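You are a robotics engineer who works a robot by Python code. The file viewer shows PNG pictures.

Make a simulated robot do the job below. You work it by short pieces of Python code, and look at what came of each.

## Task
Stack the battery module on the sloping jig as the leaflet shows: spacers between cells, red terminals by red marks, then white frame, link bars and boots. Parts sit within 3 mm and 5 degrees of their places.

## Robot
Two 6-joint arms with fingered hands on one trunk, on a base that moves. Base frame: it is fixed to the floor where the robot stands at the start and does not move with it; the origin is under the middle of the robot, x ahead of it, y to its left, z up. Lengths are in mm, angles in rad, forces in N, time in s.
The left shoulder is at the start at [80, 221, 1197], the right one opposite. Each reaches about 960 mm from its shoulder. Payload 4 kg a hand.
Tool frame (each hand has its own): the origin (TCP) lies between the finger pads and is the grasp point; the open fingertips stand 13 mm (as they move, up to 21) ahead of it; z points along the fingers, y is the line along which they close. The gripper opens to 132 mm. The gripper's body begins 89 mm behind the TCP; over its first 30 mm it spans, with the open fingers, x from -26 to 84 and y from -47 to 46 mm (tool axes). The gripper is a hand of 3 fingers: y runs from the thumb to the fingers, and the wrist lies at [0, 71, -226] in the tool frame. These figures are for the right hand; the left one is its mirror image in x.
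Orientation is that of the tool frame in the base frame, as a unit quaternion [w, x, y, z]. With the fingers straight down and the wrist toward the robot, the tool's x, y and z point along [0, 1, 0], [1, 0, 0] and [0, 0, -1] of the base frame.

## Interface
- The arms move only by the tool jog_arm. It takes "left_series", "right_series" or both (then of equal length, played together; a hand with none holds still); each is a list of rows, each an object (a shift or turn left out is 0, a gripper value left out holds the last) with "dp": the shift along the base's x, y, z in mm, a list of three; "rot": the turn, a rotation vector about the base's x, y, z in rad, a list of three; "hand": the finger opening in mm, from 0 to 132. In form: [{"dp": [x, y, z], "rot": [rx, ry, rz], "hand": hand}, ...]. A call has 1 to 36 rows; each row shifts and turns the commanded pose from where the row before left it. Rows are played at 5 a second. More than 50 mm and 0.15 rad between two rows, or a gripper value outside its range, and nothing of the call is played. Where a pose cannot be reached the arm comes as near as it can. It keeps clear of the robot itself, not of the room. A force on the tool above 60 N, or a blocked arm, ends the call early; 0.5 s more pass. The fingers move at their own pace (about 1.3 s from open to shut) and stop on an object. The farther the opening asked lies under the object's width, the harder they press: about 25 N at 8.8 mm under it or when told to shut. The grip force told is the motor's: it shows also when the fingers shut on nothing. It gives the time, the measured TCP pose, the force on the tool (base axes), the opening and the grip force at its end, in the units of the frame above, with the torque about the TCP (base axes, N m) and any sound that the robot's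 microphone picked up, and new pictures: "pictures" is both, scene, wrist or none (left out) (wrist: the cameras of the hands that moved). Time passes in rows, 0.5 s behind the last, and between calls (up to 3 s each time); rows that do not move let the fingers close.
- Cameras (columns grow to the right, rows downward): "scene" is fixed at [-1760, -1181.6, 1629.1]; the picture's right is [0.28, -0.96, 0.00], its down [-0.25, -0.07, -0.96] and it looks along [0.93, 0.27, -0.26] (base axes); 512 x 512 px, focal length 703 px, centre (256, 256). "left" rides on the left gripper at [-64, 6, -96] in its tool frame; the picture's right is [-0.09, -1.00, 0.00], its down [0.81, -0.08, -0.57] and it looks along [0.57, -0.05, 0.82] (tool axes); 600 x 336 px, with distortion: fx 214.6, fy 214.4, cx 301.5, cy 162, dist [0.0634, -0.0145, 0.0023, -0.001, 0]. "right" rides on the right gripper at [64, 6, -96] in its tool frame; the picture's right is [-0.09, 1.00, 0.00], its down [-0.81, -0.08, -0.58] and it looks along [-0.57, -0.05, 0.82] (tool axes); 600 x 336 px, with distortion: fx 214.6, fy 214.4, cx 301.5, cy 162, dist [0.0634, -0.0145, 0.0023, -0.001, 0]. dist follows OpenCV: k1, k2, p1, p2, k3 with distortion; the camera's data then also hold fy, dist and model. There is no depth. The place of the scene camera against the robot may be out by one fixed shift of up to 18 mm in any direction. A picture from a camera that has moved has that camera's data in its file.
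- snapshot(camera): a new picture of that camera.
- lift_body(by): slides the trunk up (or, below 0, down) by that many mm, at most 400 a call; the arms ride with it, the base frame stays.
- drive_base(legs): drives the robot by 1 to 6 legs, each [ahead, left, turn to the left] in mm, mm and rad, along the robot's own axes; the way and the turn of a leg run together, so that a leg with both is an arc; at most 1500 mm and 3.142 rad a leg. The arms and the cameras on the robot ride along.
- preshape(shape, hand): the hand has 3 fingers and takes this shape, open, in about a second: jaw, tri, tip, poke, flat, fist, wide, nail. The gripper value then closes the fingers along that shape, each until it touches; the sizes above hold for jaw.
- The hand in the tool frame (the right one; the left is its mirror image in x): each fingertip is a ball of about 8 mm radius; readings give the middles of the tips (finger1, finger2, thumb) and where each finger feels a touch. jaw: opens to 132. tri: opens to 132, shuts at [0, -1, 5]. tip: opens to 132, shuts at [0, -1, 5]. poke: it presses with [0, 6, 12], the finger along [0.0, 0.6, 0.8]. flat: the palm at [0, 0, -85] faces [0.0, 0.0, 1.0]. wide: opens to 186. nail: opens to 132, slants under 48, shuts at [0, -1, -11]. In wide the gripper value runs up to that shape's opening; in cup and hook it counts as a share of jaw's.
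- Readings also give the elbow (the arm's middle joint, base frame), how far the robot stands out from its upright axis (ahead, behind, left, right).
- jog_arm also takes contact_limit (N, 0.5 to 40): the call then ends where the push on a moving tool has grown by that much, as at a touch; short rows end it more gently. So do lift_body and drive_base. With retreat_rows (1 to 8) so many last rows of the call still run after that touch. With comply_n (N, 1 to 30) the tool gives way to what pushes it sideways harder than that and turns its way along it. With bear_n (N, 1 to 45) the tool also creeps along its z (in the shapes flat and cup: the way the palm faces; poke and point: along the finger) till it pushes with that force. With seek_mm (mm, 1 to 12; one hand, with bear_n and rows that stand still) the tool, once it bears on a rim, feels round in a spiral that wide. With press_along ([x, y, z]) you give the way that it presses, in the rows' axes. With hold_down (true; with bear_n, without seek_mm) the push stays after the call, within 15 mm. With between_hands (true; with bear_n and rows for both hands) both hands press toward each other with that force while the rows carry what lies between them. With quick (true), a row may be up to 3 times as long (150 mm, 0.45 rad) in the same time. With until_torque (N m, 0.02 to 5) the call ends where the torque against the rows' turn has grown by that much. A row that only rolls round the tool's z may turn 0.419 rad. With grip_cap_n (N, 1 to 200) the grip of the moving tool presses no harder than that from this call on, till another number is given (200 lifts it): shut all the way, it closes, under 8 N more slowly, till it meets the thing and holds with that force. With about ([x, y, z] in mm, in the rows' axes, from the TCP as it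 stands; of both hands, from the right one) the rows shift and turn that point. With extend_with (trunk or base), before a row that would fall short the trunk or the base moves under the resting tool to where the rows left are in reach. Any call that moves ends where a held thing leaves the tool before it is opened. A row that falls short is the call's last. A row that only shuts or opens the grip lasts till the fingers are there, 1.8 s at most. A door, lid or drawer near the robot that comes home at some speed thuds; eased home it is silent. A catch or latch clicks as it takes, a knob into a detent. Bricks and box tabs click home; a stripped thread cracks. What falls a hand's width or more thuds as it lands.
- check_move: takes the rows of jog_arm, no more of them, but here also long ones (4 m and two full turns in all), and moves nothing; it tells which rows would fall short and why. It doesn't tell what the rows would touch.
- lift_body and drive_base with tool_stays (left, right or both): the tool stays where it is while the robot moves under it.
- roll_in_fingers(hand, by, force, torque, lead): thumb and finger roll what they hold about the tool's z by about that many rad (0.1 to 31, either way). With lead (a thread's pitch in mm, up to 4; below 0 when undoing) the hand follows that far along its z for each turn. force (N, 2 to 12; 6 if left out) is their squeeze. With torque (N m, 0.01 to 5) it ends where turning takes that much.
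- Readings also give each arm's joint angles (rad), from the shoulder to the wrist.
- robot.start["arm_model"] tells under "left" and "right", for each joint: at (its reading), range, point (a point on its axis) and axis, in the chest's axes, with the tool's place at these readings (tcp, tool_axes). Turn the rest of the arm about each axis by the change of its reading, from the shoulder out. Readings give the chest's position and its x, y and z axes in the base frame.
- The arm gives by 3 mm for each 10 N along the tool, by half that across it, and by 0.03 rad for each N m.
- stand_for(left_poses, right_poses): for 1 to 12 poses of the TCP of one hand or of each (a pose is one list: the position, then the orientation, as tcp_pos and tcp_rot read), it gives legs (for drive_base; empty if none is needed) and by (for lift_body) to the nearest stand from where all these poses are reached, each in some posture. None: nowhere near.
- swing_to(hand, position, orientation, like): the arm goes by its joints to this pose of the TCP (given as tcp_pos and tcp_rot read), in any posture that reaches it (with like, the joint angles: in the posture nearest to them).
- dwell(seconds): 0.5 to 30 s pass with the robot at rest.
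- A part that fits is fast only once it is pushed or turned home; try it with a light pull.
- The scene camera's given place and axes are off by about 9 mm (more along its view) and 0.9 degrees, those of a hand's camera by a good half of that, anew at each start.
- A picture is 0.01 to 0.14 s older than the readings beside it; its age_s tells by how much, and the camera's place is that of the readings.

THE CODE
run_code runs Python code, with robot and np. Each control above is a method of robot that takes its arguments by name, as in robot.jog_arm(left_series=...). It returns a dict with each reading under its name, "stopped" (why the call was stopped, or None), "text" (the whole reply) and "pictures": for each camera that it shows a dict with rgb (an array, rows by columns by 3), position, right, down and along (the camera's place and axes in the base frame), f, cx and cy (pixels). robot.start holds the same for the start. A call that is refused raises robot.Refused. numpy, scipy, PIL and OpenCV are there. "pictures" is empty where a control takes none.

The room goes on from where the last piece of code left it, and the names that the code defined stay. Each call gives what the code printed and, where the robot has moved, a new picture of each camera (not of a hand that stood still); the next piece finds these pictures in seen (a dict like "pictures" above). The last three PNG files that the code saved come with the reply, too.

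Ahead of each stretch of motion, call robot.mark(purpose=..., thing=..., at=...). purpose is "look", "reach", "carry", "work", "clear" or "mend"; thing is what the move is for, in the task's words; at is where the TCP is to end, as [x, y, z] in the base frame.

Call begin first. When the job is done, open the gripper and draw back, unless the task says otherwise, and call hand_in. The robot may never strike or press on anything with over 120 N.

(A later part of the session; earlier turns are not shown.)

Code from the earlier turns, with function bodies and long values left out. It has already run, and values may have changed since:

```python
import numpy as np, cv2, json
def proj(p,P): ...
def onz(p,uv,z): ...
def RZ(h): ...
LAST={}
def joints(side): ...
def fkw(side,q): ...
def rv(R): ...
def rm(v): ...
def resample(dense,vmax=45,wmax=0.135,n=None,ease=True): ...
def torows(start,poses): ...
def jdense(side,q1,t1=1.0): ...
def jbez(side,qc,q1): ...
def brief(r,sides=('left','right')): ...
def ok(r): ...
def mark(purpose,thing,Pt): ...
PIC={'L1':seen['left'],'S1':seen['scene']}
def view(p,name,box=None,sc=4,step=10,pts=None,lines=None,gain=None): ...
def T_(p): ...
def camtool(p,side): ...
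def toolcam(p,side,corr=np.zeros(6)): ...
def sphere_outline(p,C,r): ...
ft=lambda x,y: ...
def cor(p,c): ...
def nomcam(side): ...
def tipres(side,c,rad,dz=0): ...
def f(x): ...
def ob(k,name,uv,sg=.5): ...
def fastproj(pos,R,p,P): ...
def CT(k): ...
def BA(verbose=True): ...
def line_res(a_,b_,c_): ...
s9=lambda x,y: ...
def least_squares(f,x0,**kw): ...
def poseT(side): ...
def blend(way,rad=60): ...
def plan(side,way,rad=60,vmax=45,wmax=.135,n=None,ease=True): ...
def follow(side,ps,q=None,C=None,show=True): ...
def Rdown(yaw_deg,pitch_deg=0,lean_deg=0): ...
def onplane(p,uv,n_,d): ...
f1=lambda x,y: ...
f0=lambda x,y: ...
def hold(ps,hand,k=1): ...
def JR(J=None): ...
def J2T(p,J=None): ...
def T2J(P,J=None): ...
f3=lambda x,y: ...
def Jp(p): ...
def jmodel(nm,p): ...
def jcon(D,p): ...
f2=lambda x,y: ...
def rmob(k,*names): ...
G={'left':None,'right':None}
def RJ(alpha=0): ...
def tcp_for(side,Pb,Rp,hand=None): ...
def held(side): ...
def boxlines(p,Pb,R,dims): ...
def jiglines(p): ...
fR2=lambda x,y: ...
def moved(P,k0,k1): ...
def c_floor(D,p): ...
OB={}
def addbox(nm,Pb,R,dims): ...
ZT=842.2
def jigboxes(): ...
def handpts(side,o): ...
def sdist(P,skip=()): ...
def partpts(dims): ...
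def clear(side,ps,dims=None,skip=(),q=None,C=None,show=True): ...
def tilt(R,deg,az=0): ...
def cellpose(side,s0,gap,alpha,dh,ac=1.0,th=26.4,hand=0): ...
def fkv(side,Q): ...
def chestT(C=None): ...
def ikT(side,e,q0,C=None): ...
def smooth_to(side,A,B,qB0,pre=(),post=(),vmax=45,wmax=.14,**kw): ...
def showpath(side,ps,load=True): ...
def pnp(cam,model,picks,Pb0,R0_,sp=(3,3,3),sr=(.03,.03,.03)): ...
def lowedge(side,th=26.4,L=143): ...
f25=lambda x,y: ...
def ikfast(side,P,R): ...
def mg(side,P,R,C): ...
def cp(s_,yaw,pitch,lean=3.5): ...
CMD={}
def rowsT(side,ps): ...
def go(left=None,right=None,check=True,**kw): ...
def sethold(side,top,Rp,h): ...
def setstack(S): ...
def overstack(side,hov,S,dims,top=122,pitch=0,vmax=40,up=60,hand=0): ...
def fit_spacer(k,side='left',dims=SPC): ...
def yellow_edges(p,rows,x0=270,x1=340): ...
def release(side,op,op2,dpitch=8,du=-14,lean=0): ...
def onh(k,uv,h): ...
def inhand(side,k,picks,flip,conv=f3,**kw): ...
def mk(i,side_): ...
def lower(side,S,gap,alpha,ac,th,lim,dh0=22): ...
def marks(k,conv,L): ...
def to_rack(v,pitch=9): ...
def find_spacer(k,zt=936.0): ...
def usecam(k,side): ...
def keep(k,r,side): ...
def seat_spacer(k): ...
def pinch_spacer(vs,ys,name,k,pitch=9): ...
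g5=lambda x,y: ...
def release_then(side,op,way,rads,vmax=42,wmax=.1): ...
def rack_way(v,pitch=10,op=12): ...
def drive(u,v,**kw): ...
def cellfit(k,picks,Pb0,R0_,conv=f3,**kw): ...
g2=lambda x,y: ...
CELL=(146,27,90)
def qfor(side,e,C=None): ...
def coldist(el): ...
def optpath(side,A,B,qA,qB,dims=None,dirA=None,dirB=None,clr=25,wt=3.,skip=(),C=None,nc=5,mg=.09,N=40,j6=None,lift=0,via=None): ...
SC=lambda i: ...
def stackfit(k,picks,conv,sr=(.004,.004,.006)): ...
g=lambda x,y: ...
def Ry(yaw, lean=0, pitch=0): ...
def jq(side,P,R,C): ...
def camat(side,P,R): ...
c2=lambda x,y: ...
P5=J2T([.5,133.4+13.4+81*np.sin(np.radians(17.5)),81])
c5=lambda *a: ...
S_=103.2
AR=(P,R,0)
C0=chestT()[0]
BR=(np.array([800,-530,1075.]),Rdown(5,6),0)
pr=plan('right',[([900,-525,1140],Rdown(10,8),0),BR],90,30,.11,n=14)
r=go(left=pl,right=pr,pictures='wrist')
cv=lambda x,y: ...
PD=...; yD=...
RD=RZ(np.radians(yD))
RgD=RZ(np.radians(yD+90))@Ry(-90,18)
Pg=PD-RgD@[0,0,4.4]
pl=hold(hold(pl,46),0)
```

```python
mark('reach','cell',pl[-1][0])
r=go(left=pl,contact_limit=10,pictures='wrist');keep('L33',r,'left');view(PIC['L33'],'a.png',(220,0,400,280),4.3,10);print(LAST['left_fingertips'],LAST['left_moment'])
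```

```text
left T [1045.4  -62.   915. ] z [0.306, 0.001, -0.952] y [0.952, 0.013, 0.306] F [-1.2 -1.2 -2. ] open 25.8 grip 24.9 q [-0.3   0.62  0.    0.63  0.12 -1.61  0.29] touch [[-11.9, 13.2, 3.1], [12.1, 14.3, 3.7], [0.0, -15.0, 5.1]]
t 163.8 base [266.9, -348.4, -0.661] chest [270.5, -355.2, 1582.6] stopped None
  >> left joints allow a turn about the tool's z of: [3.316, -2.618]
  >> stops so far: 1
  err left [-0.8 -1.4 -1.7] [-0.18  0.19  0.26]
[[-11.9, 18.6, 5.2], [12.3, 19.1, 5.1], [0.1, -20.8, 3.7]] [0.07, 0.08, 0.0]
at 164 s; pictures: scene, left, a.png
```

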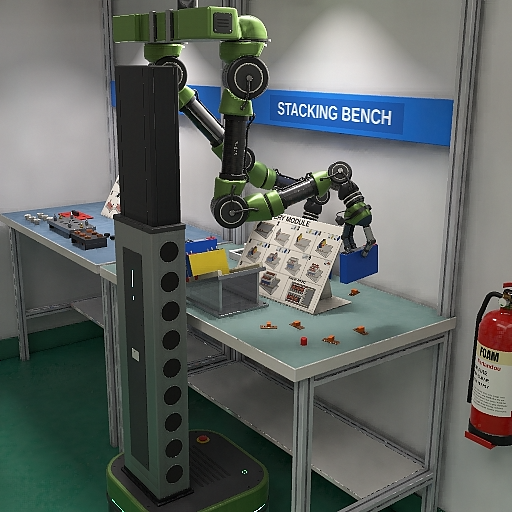

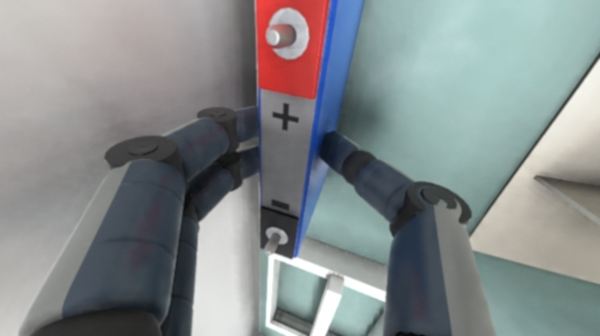

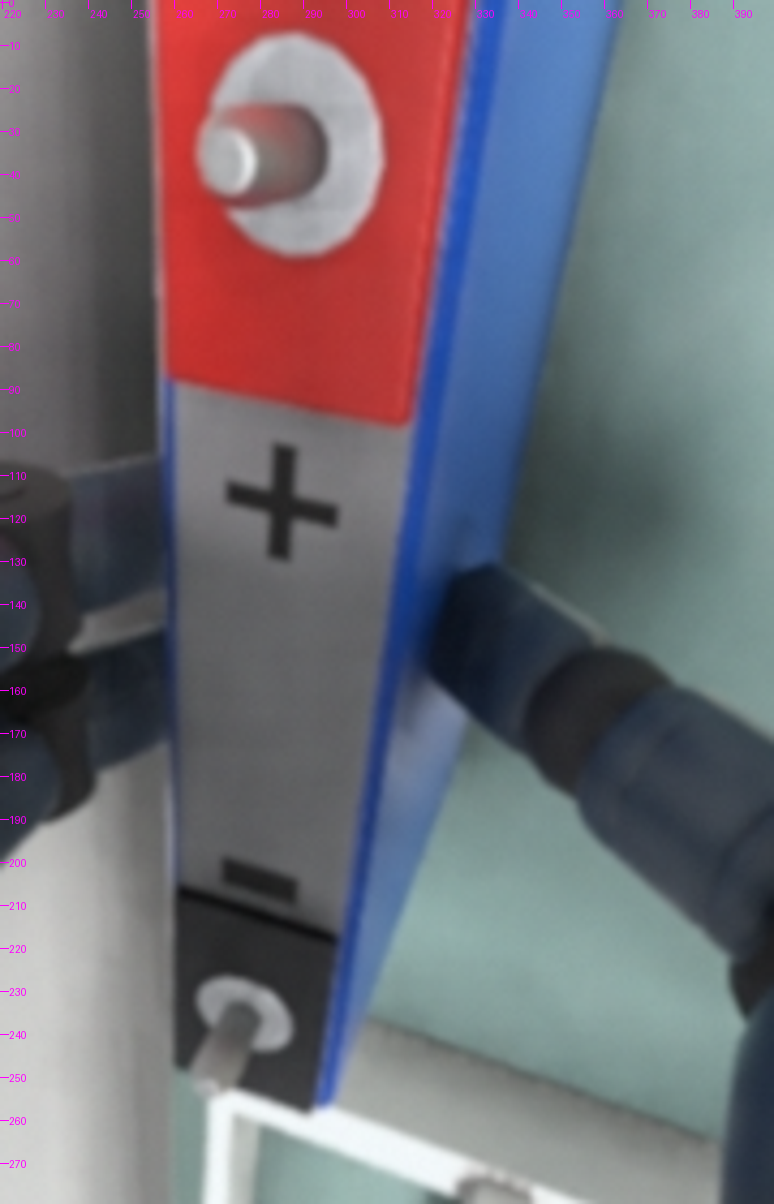

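```python
OB.pop('D');OB.pop('Dstuds');sethold('left',PD+[0,0,90],RD,90)
cv=lambda x,y:(x/4.3+219.5,y/4.3-.5)
inhand('left','L33',{'pr':(297,145),'sr':(227,160),'ril':(167,377),'rir':(408,428),'plus':(282,503),'minus':(259,881),'bil':(177,894),'bir':(338,946),'pb':(245,1014),'sb':(212,1082)},False,cv,sr=(.06,.03,.03))
Pb,Rp=held('left');print(Pb,Rp[:,2])
hov=cellpose('left',S_,13,17.5,30,1.0);print(hov[0],hov[1][:,2],jq('left',hov[0],hov[1],chestT()[0]),qfor('left',hov))
P,R=poseT('left');pl=plan('left',[(P+[0,0,12],R,0),(P+[-8,0,45],R,0)],8,14,.08)
mark('carry','cell',pl[-1][0])
r=go(left=pl,pictures='wrist');keep('L34',r,'left');view(PIC['L34'],'a.png',(220,0,400,280),4.3,10);print(LAST['left_fingertips'],LAST['left_moment'])
```

```text
pnp shift [-0.35 -1.08 -0.39] rot deg [ 0.42 -0.12 -0.02] rms px 0.68
in tool [ -0.07 -20.84  70.8 ] top [ -0.04   6.01 -15.11]
[1047.14  -60.39  841.25] [-0.01  0.    1.  ]
[ 579.99  -63.98 1025.3 ] [-0.    0.25 -0.97] m0.27 j4 2.30 j7 2.70 [-1.13 -0.58  0.    2.3   0.19 -1.31  2.71]
left T [1038.   -61.8  960.3] z [0.301, 0.005, -0.954] y [0.953, 0.012, 0.301] F [-0.3  0.3 -7.7] open 25.5 grip 25.0 q [-0.3   0.51  0.    0.95  0.12 -1.83  0.32] touch [[-12.3, 14.2, 4.0], [12.4, 13.4, 3.7], [-0.3, -13.8, 4.4]]
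t 165.9 base [266.9, -348.5, -0.661] chest [270.9, -355.3, 1582.7] stopped None
  >> left joints allow a turn about the tool's z of: [3.316, -2.618]
  >> stops so far: 1
  err left [ 0.6 -1.6  0.3] [0.19 0.24 0.07]
[[-12.7, 18.7, 4.0], [12.3, 19.1, 5.1], [0.1, -20.8, 3.7]] [0.03, 0.04, -0.01]
at 166 s; pictures: scene, left, a.png
```

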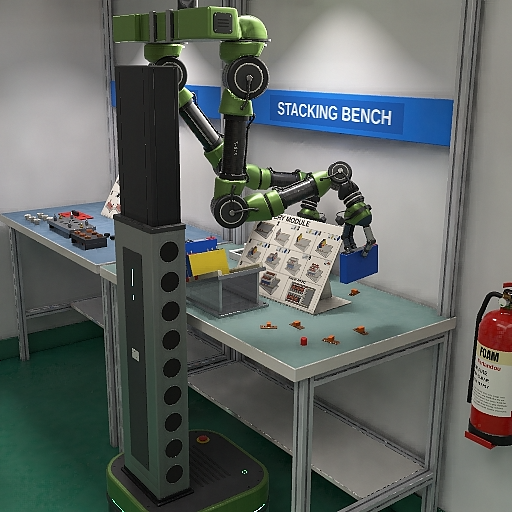

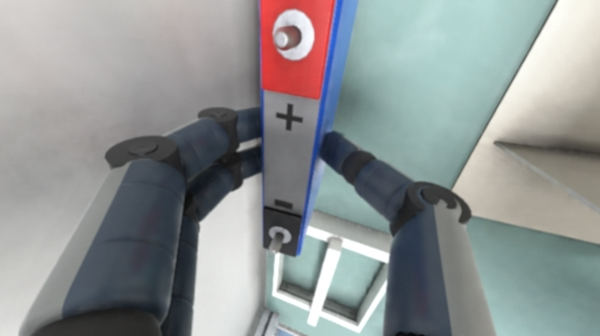

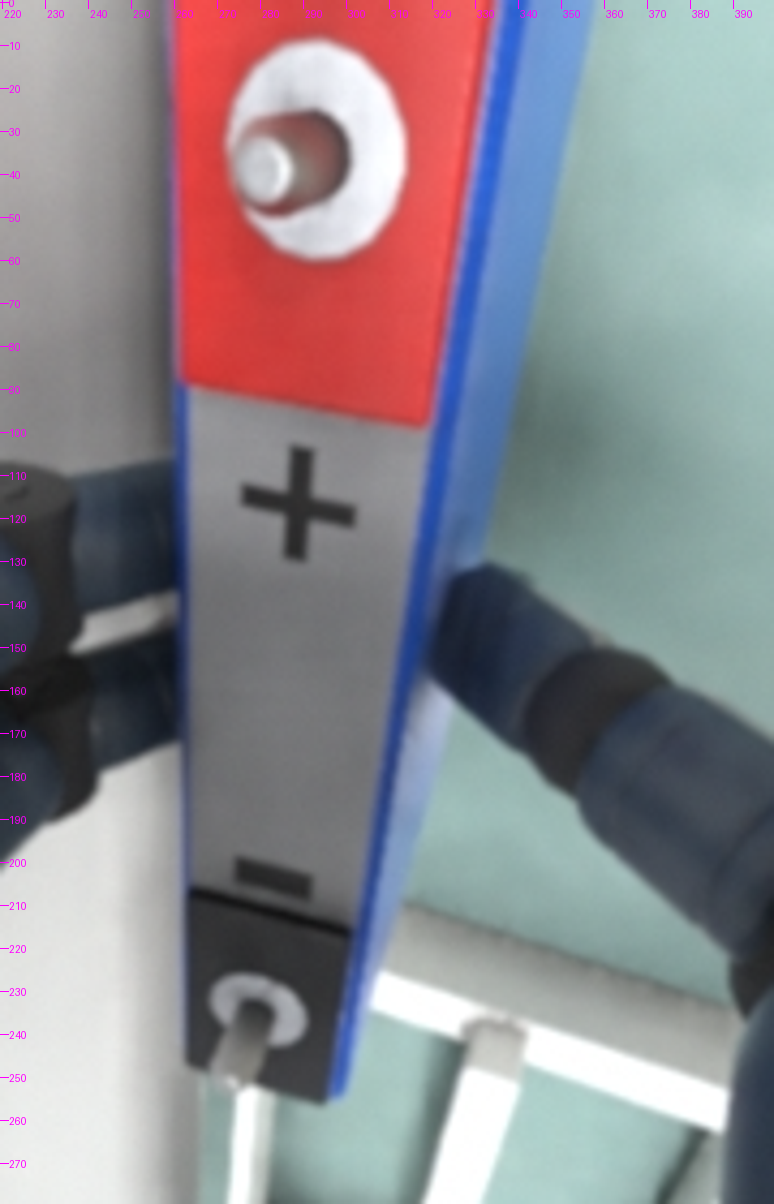

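```python
inhand('left','L34',{'pr':(316,149),'sr':(263,170),'ril':(183,381),'rir':(427,429),'plus':(298,503),'minus':(273,879),'bil':(190,894),'bir':(351,940),'pb':(259,1010),'sb':(229,1076)},False,cv,sr=(.15,.03,.03))
hov=cellpose('left',S_,13,17.5,30,1.0);print(hov[0],hov[1][:,2],jq('left',hov[0],hov[1],chestT()[0]))
P,R=poseT('left')
pl=smooth_to('left',(P,R,0),hov,qfor('left',hov),dims=CELL,dirA=[-.15,0,1],dirB=[0,0.1,-1],clr=28,wt=1.5,nc=7,via=[[1000,-70,1130],[930,-80,1230],[800,-80,1230],[660,-80,1130]],vmax=38,wmax=.11)
showpath('left',pl);_=clear('left',pl,CELL)
```

```text
pnp shift [-0.12 -0.97 -1.07] rot deg [ 2.95 -0.45 -0.08] rms px 0.75
in tool [ -0.62 -17.94  72.71] top [  0.13   4.46 -14.46]
[ 580.03  -63.4  1026.37] [-0.01  0.2  -0.98] m0.25 j4 2.31 j7 2.65
1036,-59,967 t3; 1031,-63,981 t4; 1026,-70,995 t6; 1019,-81,1011 t7; 1012,-93,1029 t9; 1005,-108,1049 t11; 998,-123,1074 t14; 993,-137,1107 t17; 990,-146,1143 t20; 988,-150,1179 t23; 984,-150,1216 t26; 977,-142,1245 t28; 967,-133,1252 t28; 955,-124,1249 t28; 938,-117,1241 t28; 906,-110,1232 t27; 870,-108,1227 t24; 833,-106,1222 t22; 797,-105,1212 t19; 763,-102,1196 t16; 731,-99,1178 t12; 700,-95,1158 t9; 669,-90,1138 t6; 639,-84,1117 t4; 611,-77,1093 t3; 589,-69,1065 t3; 580,-64,1039 t3; 580,-63,1026 t3
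left rows 28 worst margin (np.float64(0.09), 16) maxerr 0.0 q end [-1.09 -0.62  0.    2.31  0.24 -1.26  2.66] elbow [ 426.  268. 1255.] min elbow z 1206
h20:wall ARM6 p43:wall m0.16 | h25:wall ARM11 p40:wall m0.13 | h31:wall ARM17 p39:wall m0.11 | h38:wall ARM24 p39:wall m0.10 | h45:leaflet ARM32 p39:wall m0.09 | h48:leaflet p41:wall m0.09 | h48:leaflet p43:wall m0.09 | h58:leaflet p39:leaflet m0.09 | h66:wall p38:leaflet m0.09 | h67:wall p36:leaflet m0.09 | h70:wall p39:wall m0.09 | h73:wall p43:wall m0.09 | h75:wall p53:wall m0.09 | h77:wall p54:leaflet m0.09 | h86:wall p53:leaflet m0.09 | h107:leaflet p49:leaflet m0.09 | h104:leaflet p48:leaflet m0.09 | h107:leaflet p44:leaflet m0.09 | h118:leaflet p39:leaflet m0.10 | h132:leaflet p51:leaflet m0.12 | h150:leaflet p69:leaflet m0.10 | h163:stack p86:leaflet m0.09 | h139:studs p87:stack m0.09 | h116:studs p67:stack m0.10 | h93:studs p48:stack m0.12 | h64:studs p31:stack m0.16 | h39:stack p18:stack m0.22 | h27:stack p11:rail1 m0.25
at 166 s; pictures: none, as the robot has not moved
```

```python
mark('carry','cell',pl[-1][0])
r=go(left=pl,pictures='wrist');keep('L35',r,'left');view(PIC['L35'],'a.png',(110,0,450,336),3.5,20);print(LAST['left_fingertips'],LAST['left_moment'])
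```

```text
left T [ 580.4  -61.4 1027.2] z [-0.012, 0.202, -0.979] y [-0.004, 0.979, 0.202] F [ 0.1 -0.1 -8.9] open 25.6 grip 24.6 q [-1.09 -0.61  0.    2.31  0.24 -1.27  2.66] touch [[-11.4, 12.9, 3.4], [10.6, 13.1, 3.0], [0.0, -14.5, 3.4]]
t 171.9 base [267.0, -348.5, -0.661] chest [269.3, -353.1, 1583.2] stopped None
  >> left joints allow a turn about the tool's z of: [1.047, -0.175]
  >> stops so far: 1
  err left [0.4 2.  0.8] [ 0.32  0.15 -0.23]
[[-11.6, 17.5, 4.4], [11.9, 17.7, 3.8], [0.1, -20.8, 3.7]] [-0.03, -0.03, -0.02]
at 172 s; pictures: scene, left, a.png
```

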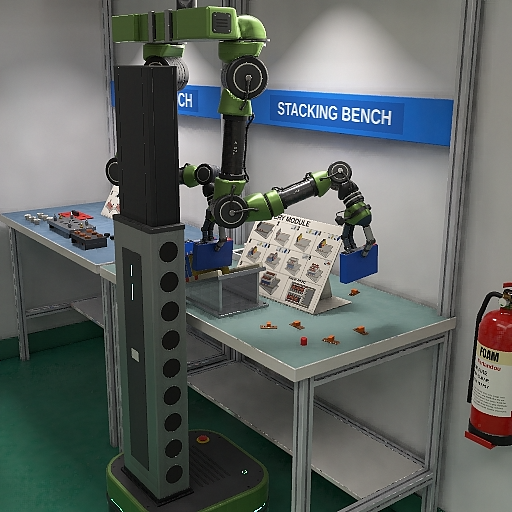

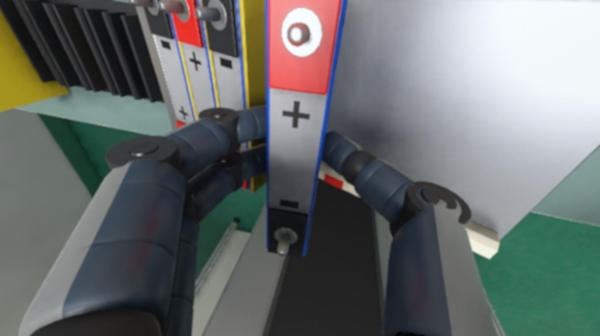

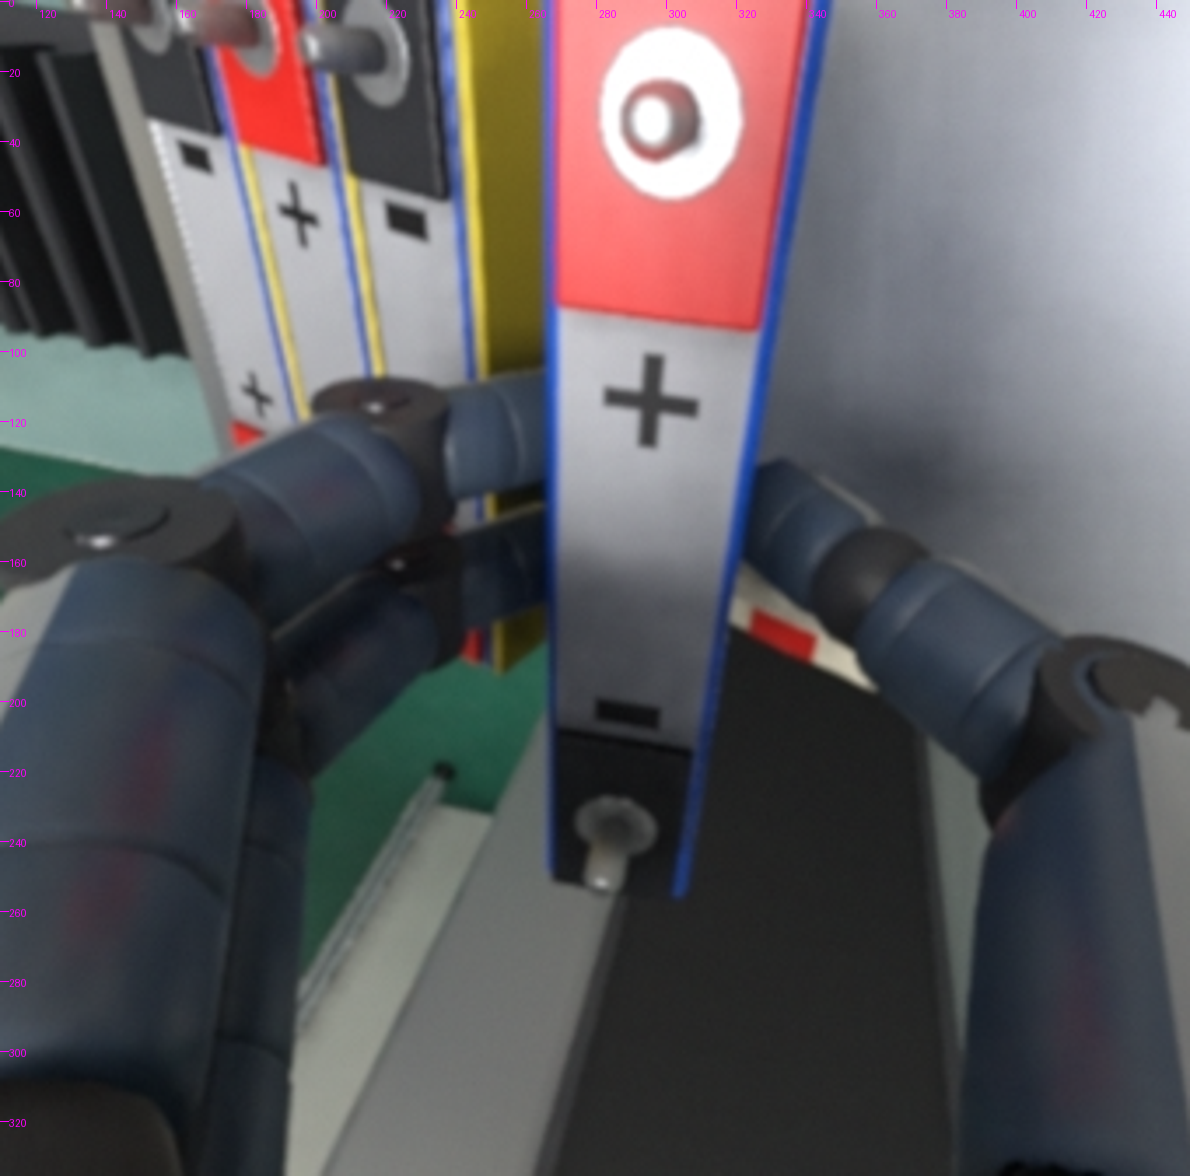

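```python
cv=lambda x,y:(x/3.5+109.5,y/3.5-.5)
inhand('left','L35',{'pr':(671,113),'sr':(651,122),'ril':(556,303),'rir':(756,329),'plus':(651,401),'minus':(628,713),'bil':(559,736),'bir':(692,756),'pb':(616,826),'sb':(602,882)},False,cv,sr=(.2,.03,.03),sp=(4,4,4))
c_=stackfit('L35',{'1minus':(196,157),'1plus':(257,394),'2plus':(298,215),'3minus':(406,220),'3pb':(378,56),'3sb':(312,48)},cv)
lowedge('left',26.4,146);print(np.degrees(rv(G['left'][1]@np.diag([-1,1,-1]))))
Pb,Rp=held('left');L=[proj(CT('L35'),Pb+np.array(s)@Rp.T) for s in([[73,-13.2,0],[-73,-13.2,0]],[[73,-13.2,90],[-73,-13.2,90]],[[73,13.2,90],[-73,13.2,90]],[[73,13.2,0],[-73,13.2,0]])]
view(PIC['L35'],'a.png',(230,0,370,270),4.5,10,pts=[p for t in np.linspace(0.1,1,8) for s in([-13.2,0],[13.2,0],[13.2,90],[-13.2,90]) for p in proj(CT('L35'),Pb+np.array([[73-146*t,*s]])@Rp.T)])
```

```text
pnp shift [ 0.36 -1.57 -1.9 ] rot deg [7.36 2.5  1.06] rms px 0.77
in tool [ 2.71 -9.38 76.1 ] top [ -0.51   1.68 -13.16]
pnp shift [ 0.05  1.94 -2.8 ] rot deg [ 0.05  0.06 -0.09] rms px 0.39
stack top offset (across, s, h) [ 0.21 -1.93 -2.88]
foot corners (near-down, near-up, far-down, far-up) [[-75.1, 109.3, 43.2], [-74.8, 133.2, 32.0], [70.7, 105.1, 37.9], [71.0, 129.0, 26.7]] alpha 25.1
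[ 7.05  2.09 -0.58]
at 172 s; pictures: a.png
```

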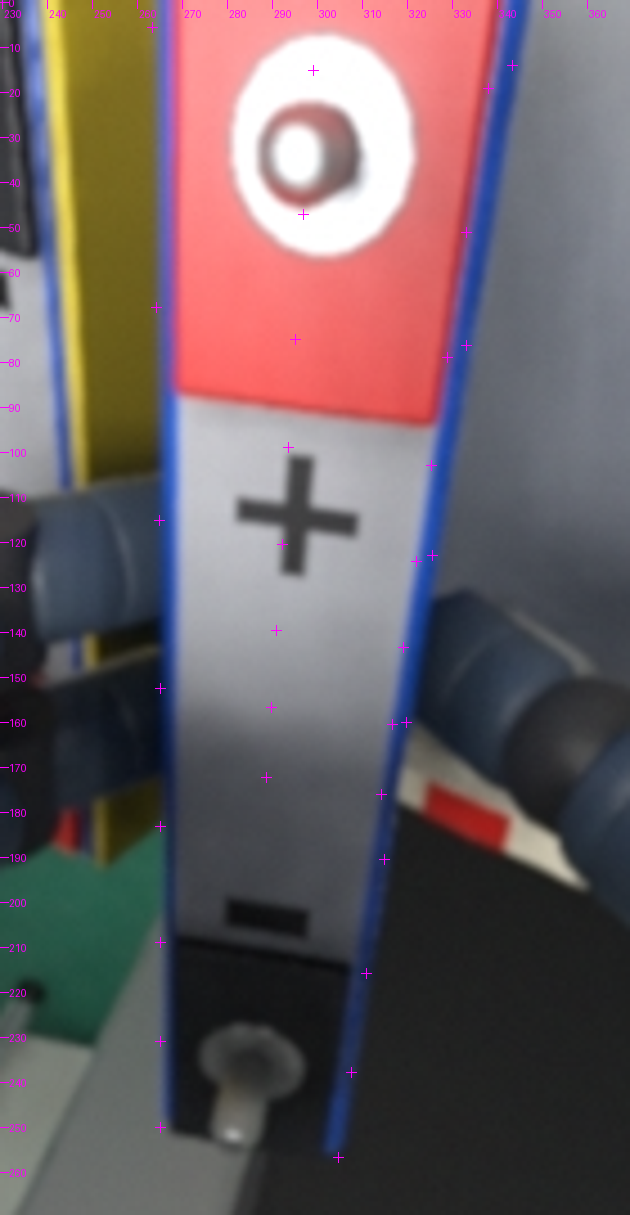

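```python
CMD.pop('left',None);Sx=101.3
ps=plan('left',[cellpose('left',Sx,4.5,17.5,21,.7),cellpose('left',Sx,2,17.5,8,.7),cellpose('left',Sx,1.5,17.5,-8,.7)],5,4,.03,ease=False);_=clear('left',ps,(146,26.4,90),skip=('slope','rail1','rail-1'))
mark('carry','cell',ps[-1][0])
r=go(left=ps,contact_limit=10,comply_n=2,pictures='wrist');keep('L36',r,'left');lowedge('left',26.4,146)
view(PIC['L36'],'a.png',(110,0,450,336),3.5,20)
```

```text
left rows 12 worst margin (np.float64(0.25), 1) maxerr 0.0 q end [-1.05 -0.69  0.    2.22  0.33 -0.98  2.5 ] elbow [ 403.  287. 1271.] min elbow z 1258
h23:stack p2:stack m0.26 | h20:stack p2:stack m0.25 | h17:stack p2:stack m0.25 | h14:stack p2:stack m0.25 | h11:stack p2:stack m0.26 | h8:stack p1:stack m0.27 | h7:stack p1:stack m0.28 | h5:stack p0:stack m0.30 | h4:stack p-0:stack m0.31 | h3:stack p-0:stack m0.32 | h2:stack p-0:stack m0.33 | h2:stack p0:stack m0.35
left T [578.3 -60.3 996.5] z [0.034, 0.068, -0.997] y [-0.003, 0.998, 0.068] F [-0.6 -0.2 -5.7] open 26.4 grip 25.4 q [-1.05 -0.7   0.    2.25  0.33 -0.99  2.51] touch [[-12.2, 14.1, 3.7], [11.1, 14.3, 3.6], [0.6, -14.2, 3.6]]
t 174.9 base [267.0, -348.4, -0.661] chest [269.4, -352.7, 1583.0] stopped stopped in row 12 (left hand): the force on the tool changed by as much as was asked; the commanded pose now lies on the row's line, as far along as the tool got
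  >> left joints allow a turn about the tool's z of: [1.396, -0.175]
  >> stops so far: 1
  >> stopped in row 12 (left hand): the force on the tool changed by as much as was asked; the commanded pose now lies on the row's line, as far along as the tool got
foot corners (near-down, near-up, far-down, far-up) [[-72.8, 103.4, 9.2], [-72.6, 128.6, 1.3], [73.2, 102.8, 9.4], [73.4, 128.0, 1.5]] alpha 17.4
at 175 s; pictures: scene, left, a.png
```

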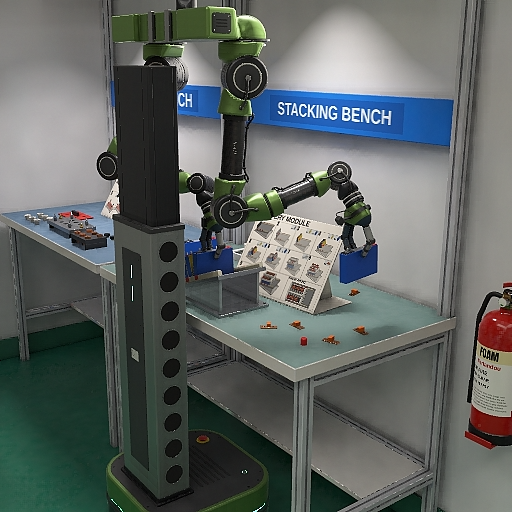

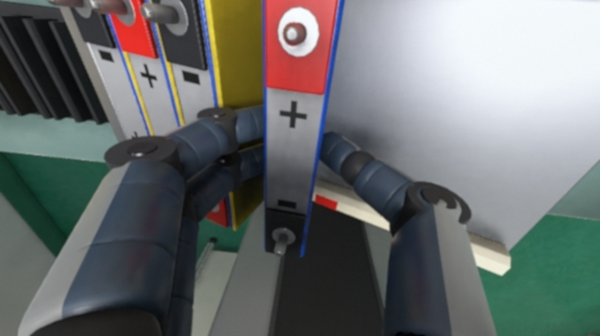

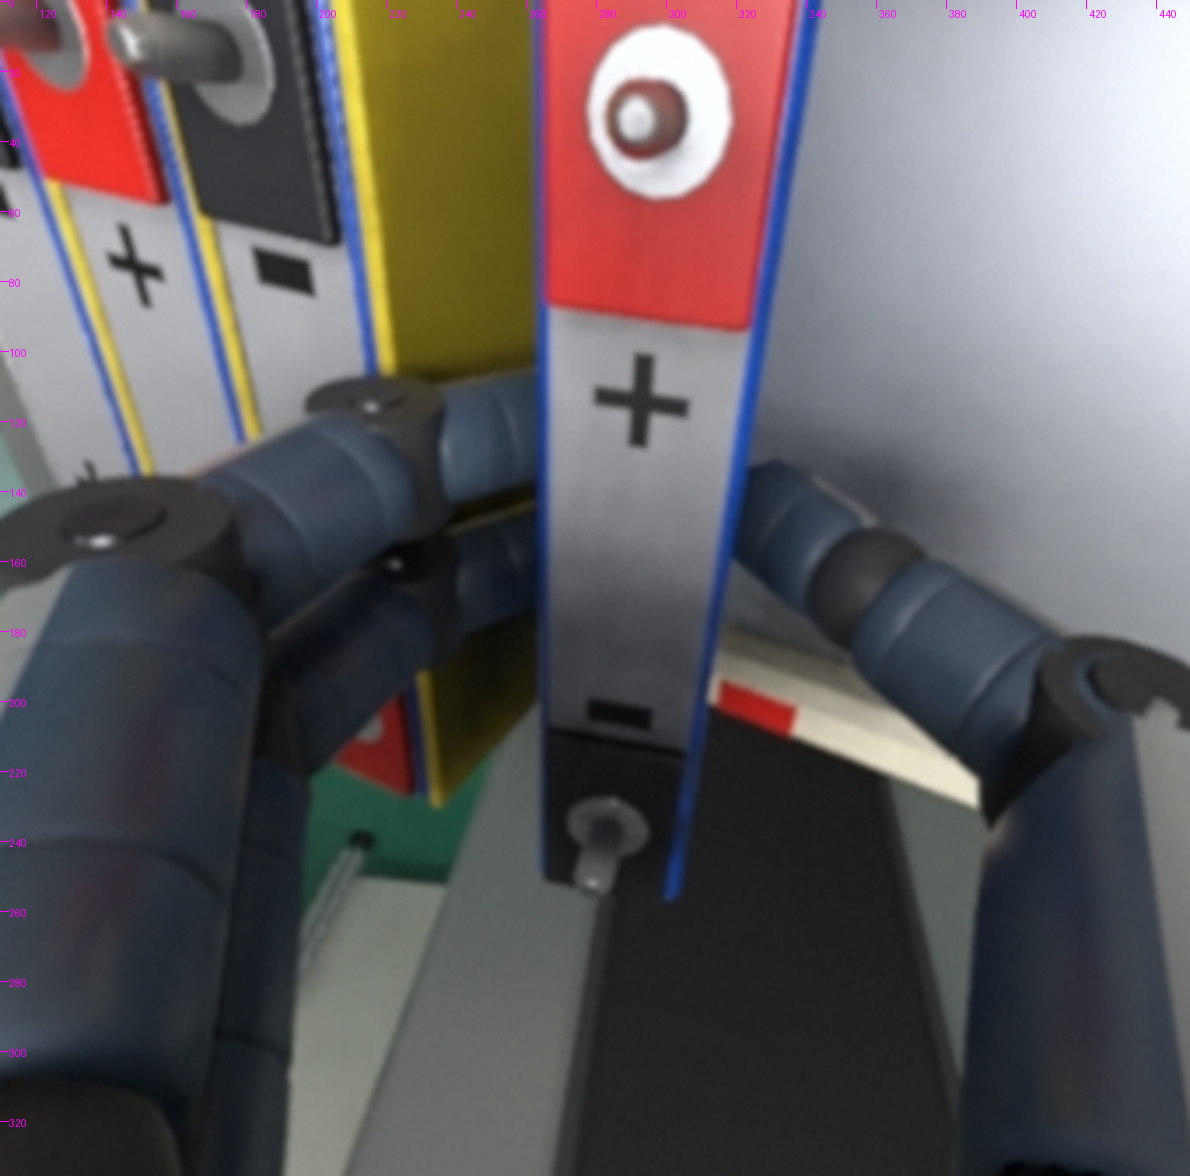

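```python
inhand('left','L36',{'pr':(660,112),'sr':(633,121),'ril':(547,302),'rir':(747,330),'plus':(641,400),'minus':(619,714),'bil':(549,734),'bir':(684,758),'pb':(608,827),'sb':(593,883)},False,cv,sr=(.1,.03,.03),sp=(3,3,3))
c_=stackfit('L36',{'2plus':(135,265),'3minus':(283,271),'3pb':(228,48),'3sb':(124,42),'2ril':(47,176),'2rir':(163,205),'3bil':(333,244),'3bir':(199,213)},cv)
lowedge('left',26.4,146)
```

```text
pnp shift [-0.08  1.    0.25] rot deg [-1.49  0.16 -0.12] rms px 0.73
in tool [  3.   -10.51  75.67] top [ -0.45   2.86 -13.27]
pnp shift [0.49 0.78 0.86] rot deg [-0.03 -0.12 -0.31] rms px 0.45
stack top offset (across, s, h) [ 0.31 -0.79  0.9 ]
foot corners (near-down, near-up, far-down, far-up) [[-73.0, 104.5, 9.1], [-73.0, 129.8, 1.8], [73.0, 104.0, 8.7], [73.0, 129.4, 1.5]] alpha 16.0
at 175 s; pictures: none, as the robot has not moved
```

```python
S_=130.1;setstack(S_)
pl=release_then('left',34,[([640,60,1080],Rdown(.3,10),22),([735,195,1050],Rdown(.3,13),14)],[25,70],vmax=42)
_=clear('left',pl)
mark('clear','cell',pl[-1][0])
r=go(left=pl,pictures='wrist');keep('L37',r,'left');view(PIC['L37'],'a.png',None,2.6,20)
```

```text
left rows 15 worst margin (np.float64(-0.1), 14) maxerr 9.8 q end [ 0.72 -0.4   0.    2.21  0.72 -2.01  1.04] elbow [ 422.   30. 1223.] min elbow z 1223
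h-16:stack m0.32 | h-16:stack m0.32 | h-12:studs m0.28 | h-7:studs m0.25 | h4:studs m0.21 | h22:studs m0.15 | h40:studs m0.07 | h48:studs m0.05 | h63:studs m0.06 | h75:studs m0.09 | h88:studs m0.11 | h105:studs m0.02 | h124:stack m0.00 ERR4 | h140:leaflet m0.00 ERR8 | h141:leaflet m0.00 ERR10
NOT MOVED: left hand would fall short: row 10, 11, 12, 13, 14, 15 (row 10: the arm would meet the robot's body; short by 16.0 mm and 0.0 rad; no clear posture reaches the last pose from here; it does with the base -71.0 mm ahead and 71.0 to the left; it does with the tool turned by [0.401, -0.314, 0.122] rad about the base axes; with extend_with the robot looks for a place from which the rows are in reach)
left fingertips at the last pose, as now bent (base frame): [[723.0, -286.0, 1048.0], [704.0, -272.0, 1042.0], [690.0, -309.0, 1047.0]]
Traceback (most recent call last):
  File "code119", line 5, in <module>
    r=go(left=pl,pictures='wrist');keep('L37',r,'left');view(PIC['L37'],'a.png',None,2.6,20)
                                   ~~~~^^^^^^^^^^^^^^^^
  File "code64", line 8, in keep
    def keep(k,r,side): PIC[k]=r['pictures'][side];usecam(k,side);return k
                               ~^^^^^^^^^^^^
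TypeError: 'NoneType' object is not subscriptable
at 175 s; pictures: scene
```

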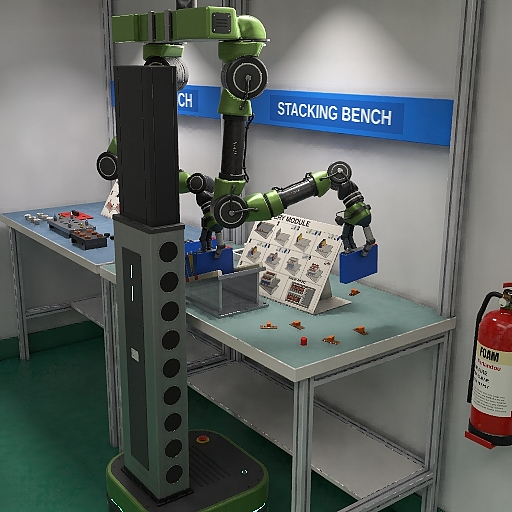

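```python
pl=release('left',34,24,dpitch=10,du=18)
_=clear('left',pl)
mark('clear','cell',pl[-1][0])
r=go(left=pl,pictures='wrist');keep('L37',r,'left');view(PIC['L37'],'a.png',(110,0,450,336),3.5,20)
for b in((220,10),(200,10),(200,40),(220,60)):
    C=np.array([b[0]+3,b[1],1584.]);print(b,[jq('left',P,Rdown(0,p),C)[:13] for P,p in(([557,344,931],9),([557,344,1030],13),([557,384,931],9),([557,384,1030],13),([557,424,932],9),([557,424,1030],13),([785,347,923],5),([785,347,1030],8),([579,-95,1030],9),([579,-125,1040],9))],jq('right',P5,rm([-np.radians(3),0,0])@RZ(np.pi)@Rdown(0,2),C)[:6])
```

```text
left rows 10 worst margin (np.float64(0.1), 9) maxerr 0.0 q end [-1.13 -0.81  0.    2.47  0.12 -1.01  2.61] elbow [ 404.  326. 1296.] min elbow z 1273
h-16:stack m0.32 | h-16:stack m0.32 | h-14:studs m0.30 | h-11:studs m0.26 | h-0:studs m0.23 | h9:studs m0.19 | h19:studs m0.16 | h28:studs m0.13 | h35:studs m0.11 | h38:studs m0.10
left T [ 597.1  -42.9 1063.3] z [0.208, 0.067, -0.976] y [-0.014, 0.998, 0.066] F [ 0.2 -0.9 -0.2] open 22.6 grip 0.1 q [-1.15 -0.8   0.    2.46  0.1  -1.01  2.63] touch None
t 178.1 base [266.9, -348.5, -0.661] chest [269.2, -353.1, 1583.8] stopped None
  >> left joints allow a turn about the tool's z of: [1.222, -0.175]
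  >> stops so far: 1
  err left [-0.1 -1.6 -1.1] [-0.06  0.01 -0.07]
(220, 10) ['m0.16 j4 1.75', 'm-0.03 j4 2.0', 'm0.10 j4 1.69', 'm-0.10 j4 2.0', 'm0.05 j4 1.62', 'm-0.16 j4 1.9', 'm0.41 j4 1.00', 'm0.17 j4 1.43', 'm0.68 j4 1.88', 'm0.64 j4 1.84'] m0.38 
(200, 10) ['m0.18 j4 1.71', 'm-0.01 j4 2.0', 'm0.12 j4 1.65', 'm-0.08 j4 1.9', 'm0.07 j4 1.58', 'm-0.13 j4 1.8', 'm0.45 j4 0.89', 'm0.20 j4 1.35', 'm0.72 j4 1.84', 'm0.68 j4 1.80'] m0.37 
(200, 40) ['m0.23 j4 1.75', 'm0.05 j4 2.07', 'm0.16 j4 1.70', 'm-0.03 j4 2.0', 'm0.10 j4 1.64', 'm-0.09 j4 1.9', 'm0.46 j4 0.95', 'm0.22 j4 1.39', 'm0.69 j4 1.78', 'm0.64 j4 1.74'] m0.31 
(220, 60) ['m0.26 j4 1.81', 'm0.08 j4 2.13', 'm0.18 j4 1.76', 'm-0.01 j4 2.0', 'm0.11 j4 1.71', 'm-0.09 j4 2.0', 'm0.44 j4 1.09', 'm0.22 j4 1.49', 'm0.62 j4 1.77', 'm0.57 j4 1.72'] m0.28
at 178 s; pictures: scene, left, a.png
```

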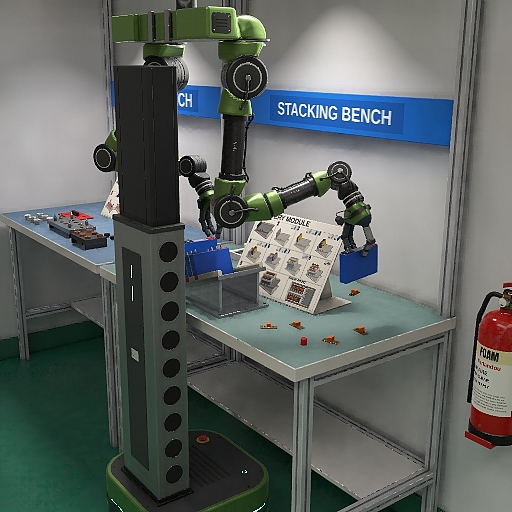

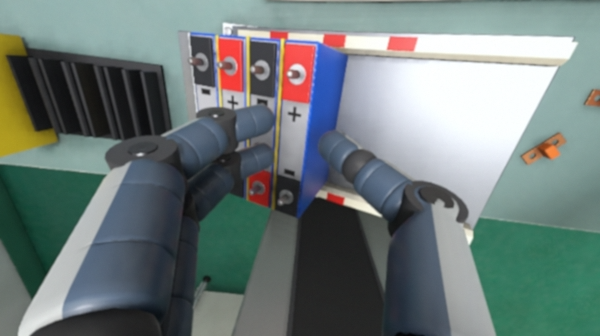

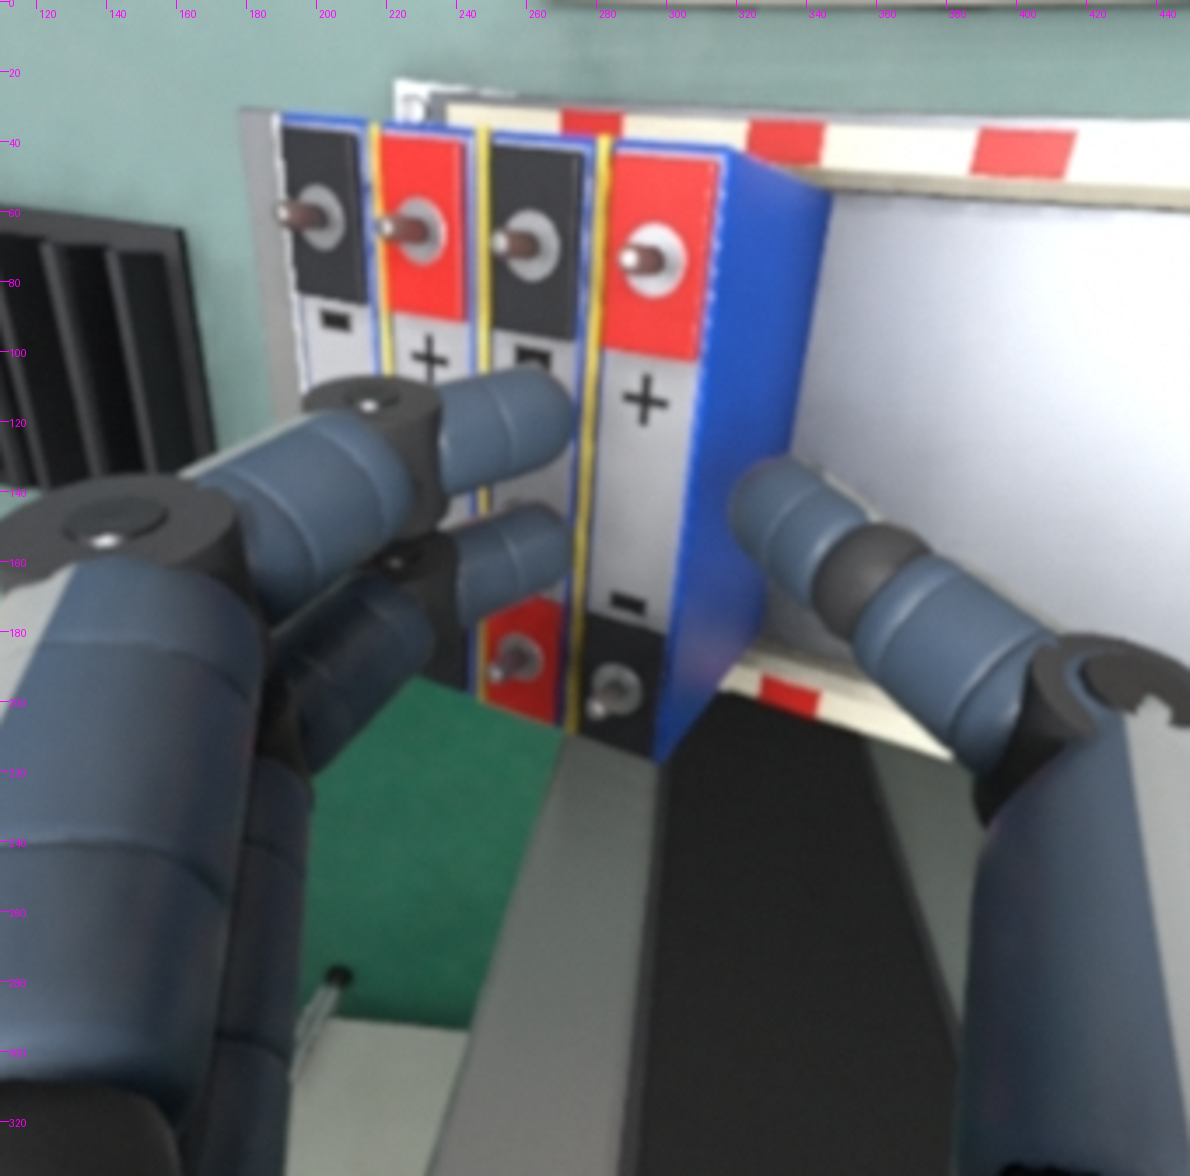

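```python
hovC=cellpose('right',133.4,13,17.5,30,1.0);print(hovC[0],hovC[1].round(2))
for b in((200,60),(200,90),(230,90),(200,120),(230,120)):
    C=np.array([b[0]+3,b[1],1584.]);print(b,[jq('left',P,Rdown(0,p),C)[:6] for P,p in(([557,344,1000],10),([557,384,1000],10),([557,424,932],12),([557,424,1000],12),([557,350,1030],15),([785,347,923],5),([785,347,1030],8),([579,-155,1050],9))],jq('right',hovC[0],hovC[1],C)[:6],jq('right',hovC[0]+[0,-100,70],tilt(hovC[1],10),C)[:6])
view(PIC['L37'],'a.png',(0,0,200,200),5,20)
```

```text
[ 581.28  -90.83 1041.62] [[ 1.    0.01 -0.04]
 [ 0.   -1.   -0.06]
 [-0.04  0.06 -1.  ]]
(200, 60) ['m0.13 ', 'm0.05 ', 'm0.15 ', 'm-0.00', 'm0.11 ', 'm0.48 ', 'm0.24 ', 'm0.57 '] m0.19  m-0.04
(200, 90) ['m0.21 ', 'm0.11 ', 'm0.20 ', 'm0.05 ', 'm0.18 ', 'm0.50 ', 'm0.28 ', 'm0.54 '] m0.13  m-0.10
(230, 90) ['m0.19 ', 'm0.08 ', 'm0.17 ', 'm0.01 ', 'm0.16 ', 'm0.46 ', 'm0.24 ', 'm0.48 '] m0.14  m-0.12
(200, 120) ['m0.28 ', 'm0.18 ', 'm0.26 ', 'm0.11 ', 'm0.27 ', 'm0.53 ', 'm0.31 ', 'm0.51 '] m0.08  m-0.15
(230, 120) ['m0.28 ', 'm0.16 ', 'm0.23 ', 'm0.08 ', 'm0.26 ', 'm0.49 ', 'm0.28 ', 'm0.45 '] m0.07  m-0.18
at 178 s; pictures: a.png
```

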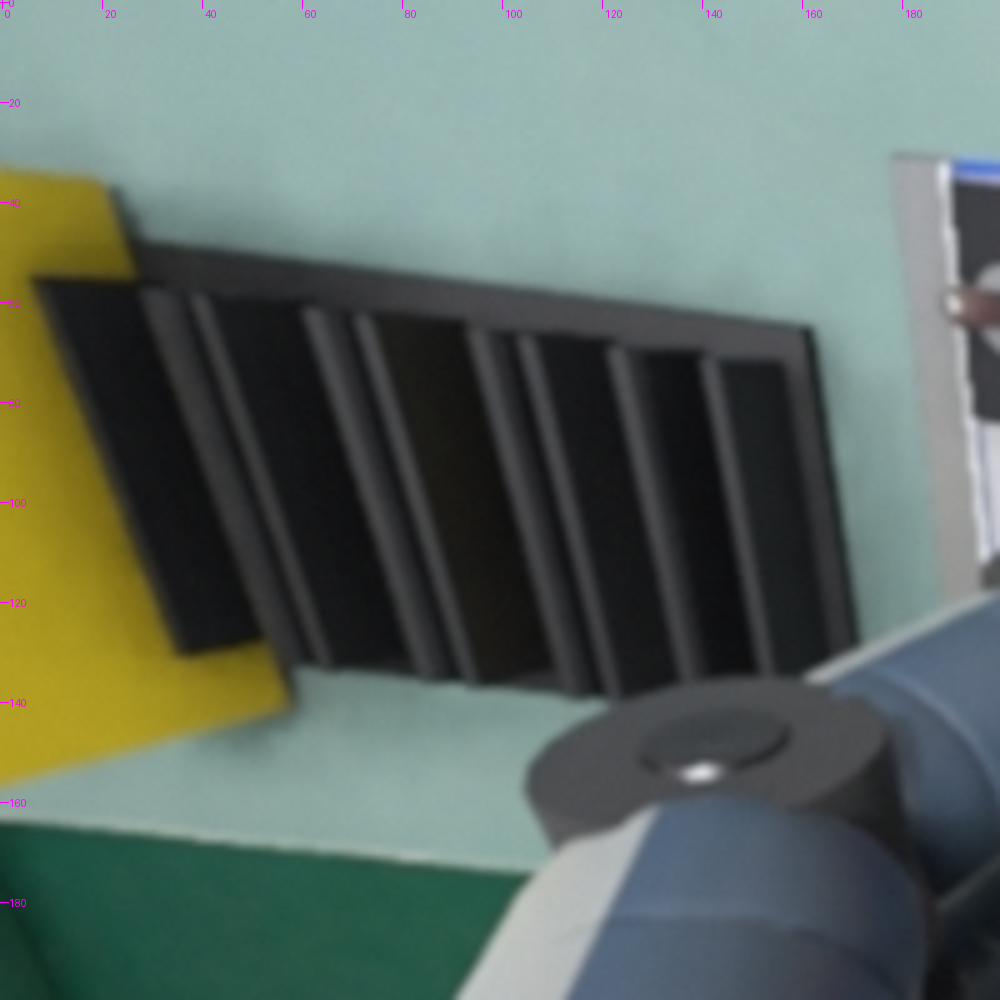

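```python
setstack(133.4)
for b in((200,75),(200,40)):
    Cn=np.array([b[0]+3,b[1],1584.]);P,R=poseT('right');A=(P+Cn-chestT()[0],R,0)
    qA=qfor('right',A,Cn);qB=qfor('right',hovC,Cn)
    d=optpath('right',A,hovC,qA,qB,dims=CELL,dirB=[0,0.2,-1],clr=25,wt=2,C=Cn,nc=6,via=[[520,-330,1030],[470,-250,1050],[530,-150,1080]])
    ps=resample(d,42,.135);showpath('right',ps);_=clear('right',ps,CELL,q=qA,C=Cn)
setstack(S_)
```

```text
560,-329,1069 t3; 537,-312,1062 t1; 514,-295,1053 t1; 484,-277,1044 t2; 448,-260,1034 t2; 411,-244,1024 t2; 377,-228,1015 t2; 351,-213,1008 t3; 331,-201,1001 t4; 316,-189,997 t6; 304,-180,993 t7; 296,-171,992 t7; 291,-164,992 t8; 291,-158,994 t9; 294,-152,998 t9; 302,-147,1003 t10; 314,-143,1010 t11; 329,-138,1019 t12; 347,-133,1028 t12; 369,-128,1038 t12; 396,-123,1048 t12; 429,-117,1057 t11; 470,-111,1063 t10; 510,-105,1066 t9; 551,-99,1066 t7; 579,-93,1055 t4; 581,-90,1041 t3
right rows 27 worst margin (np.float64(0.09), 22) maxerr 0.0 q end [ 0.01 -0.17  0.    2.03  0.67 -1.85  1.77] elbow [ 253. -146. 1208.] min elbow z 1208
h108:rail-1 p86:slope m0.40 | h84:rail-1 p62:slope m0.39 | h63:rail-1 p41:slope m0.29 | h44:rail-1 p29:slope m0.21 | h38:rail-1 p25:slope m0.15 | h55:rail-1 p33:slope m0.12 | h82:rail-1 p48:slope m0.10 | h103:rail-1 p72:slope m0.09 | h121:rail-1 p91:table m0.09 | h134:slope p98:table m0.09 | h145:slope p108:table m0.09 | h153:slope p119:table m0.09 | h159:slope p130:table m0.09 | h162:slope p127:table m0.09 | h160:rail-1 p119:table m0.09 | h154:rail-1 p112:table m0.09 | h146:rail-1 p107:table m0.09 | h137:rail-1 p89:slope m0.09 | h125:rail-1 p69:slope m0.09 | h113:rail-1 p46:rail-1 m0.09 | h101:rail-1 p30:rail-1 m0.09 | h91:rail-1 p23:stack m0.09 | h67:stack p25:rail-1 m0.09 | h54:stack p25:rail-1 m0.09 | h51:stack p23:rail-1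 m0.11 | h39:stack p20:stack m0.14 | h26:stack p11:rail1 m0.16
565,-361,1075 t2; 546,-338,1075 t0; 517,-316,1072 t1; 483,-295,1064 t1; 448,-277,1052 t2; 414,-260,1040 t3; 383,-247,1031 t5; 356,-237,1023 t6; 333,-229,1018 t7; 314,-222,1015 t7; 300,-216,1014 t8; 290,-209,1014 t9; 285,-202,1014 t10; 283,-195,1016 t10; 285,-186,1018 t10; 290,-177,1020 t10; 298,-168,1023 t9; 309,-157,1026 t9; 323,-147,1031 t8; 341,-137,1036 t6; 365,-129,1042 t5; 393,-122,1049 t4; 429,-117,1057 t3; 469,-112,1064 t3; 509,-107,1068 t2; 549,-101,1065 t2; 577,-94,1054 t3; 581,-90,1041 t3
right rows 28 worst margin (np.float64(0.09), 20) maxerr 0.0 q end [-0.1  -0.17  0.    2.03  0.66 -1.78  1.85] elbow [ 255. -184. 1208.] min elbow z 1208
h136:slope p116:slope m0.40 | h115:rail-1 p90:rail-1 m0.31 | h91:rail-1 p65:rail-1 m0.21 | h72:rail-1 p48:slope m0.14 | h62:rail-1 p41:slope m0.11 | h66:rail-1 p41:slope m0.10 | h83:rail-1 p53:slope m0.09 | h104:rail-1 p74:slope m0.09 | h123:rail-1 p98:slope m0.09 | h139:rail-1 p115:table m0.09 | h152:slope p126:table m0.09 | h162:slope p138:table m0.09 | h169:slope p148:table m0.09 | h172:slope p145:table m0.09 | h171:rail-1 p139:table m0.09 | h167:rail-1 p133:table m0.09 | h162:rail-1 p128:table m0.09 | h154:rail-1 p113:slope m0.09 | h145:rail-1 p96:slope m0.09 | h133:rail-1 p77:slope m0.09 | h117:rail-1 p54:rail-1 m0.09 | h101:rail-1 p30:rail-1 m0.09 | h88:rail-1 p24:stack m0.09 | h70:stack p27:rail-1 m0.10 | h58:stack p30:rail-1 m0.11 | h52:stack p28:stack m0.14 | h39:stack p19:stack m0.19 | h26:stack p11:rail1 m0.23
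at 178 s; pictures: none, as the robot has not moved
```

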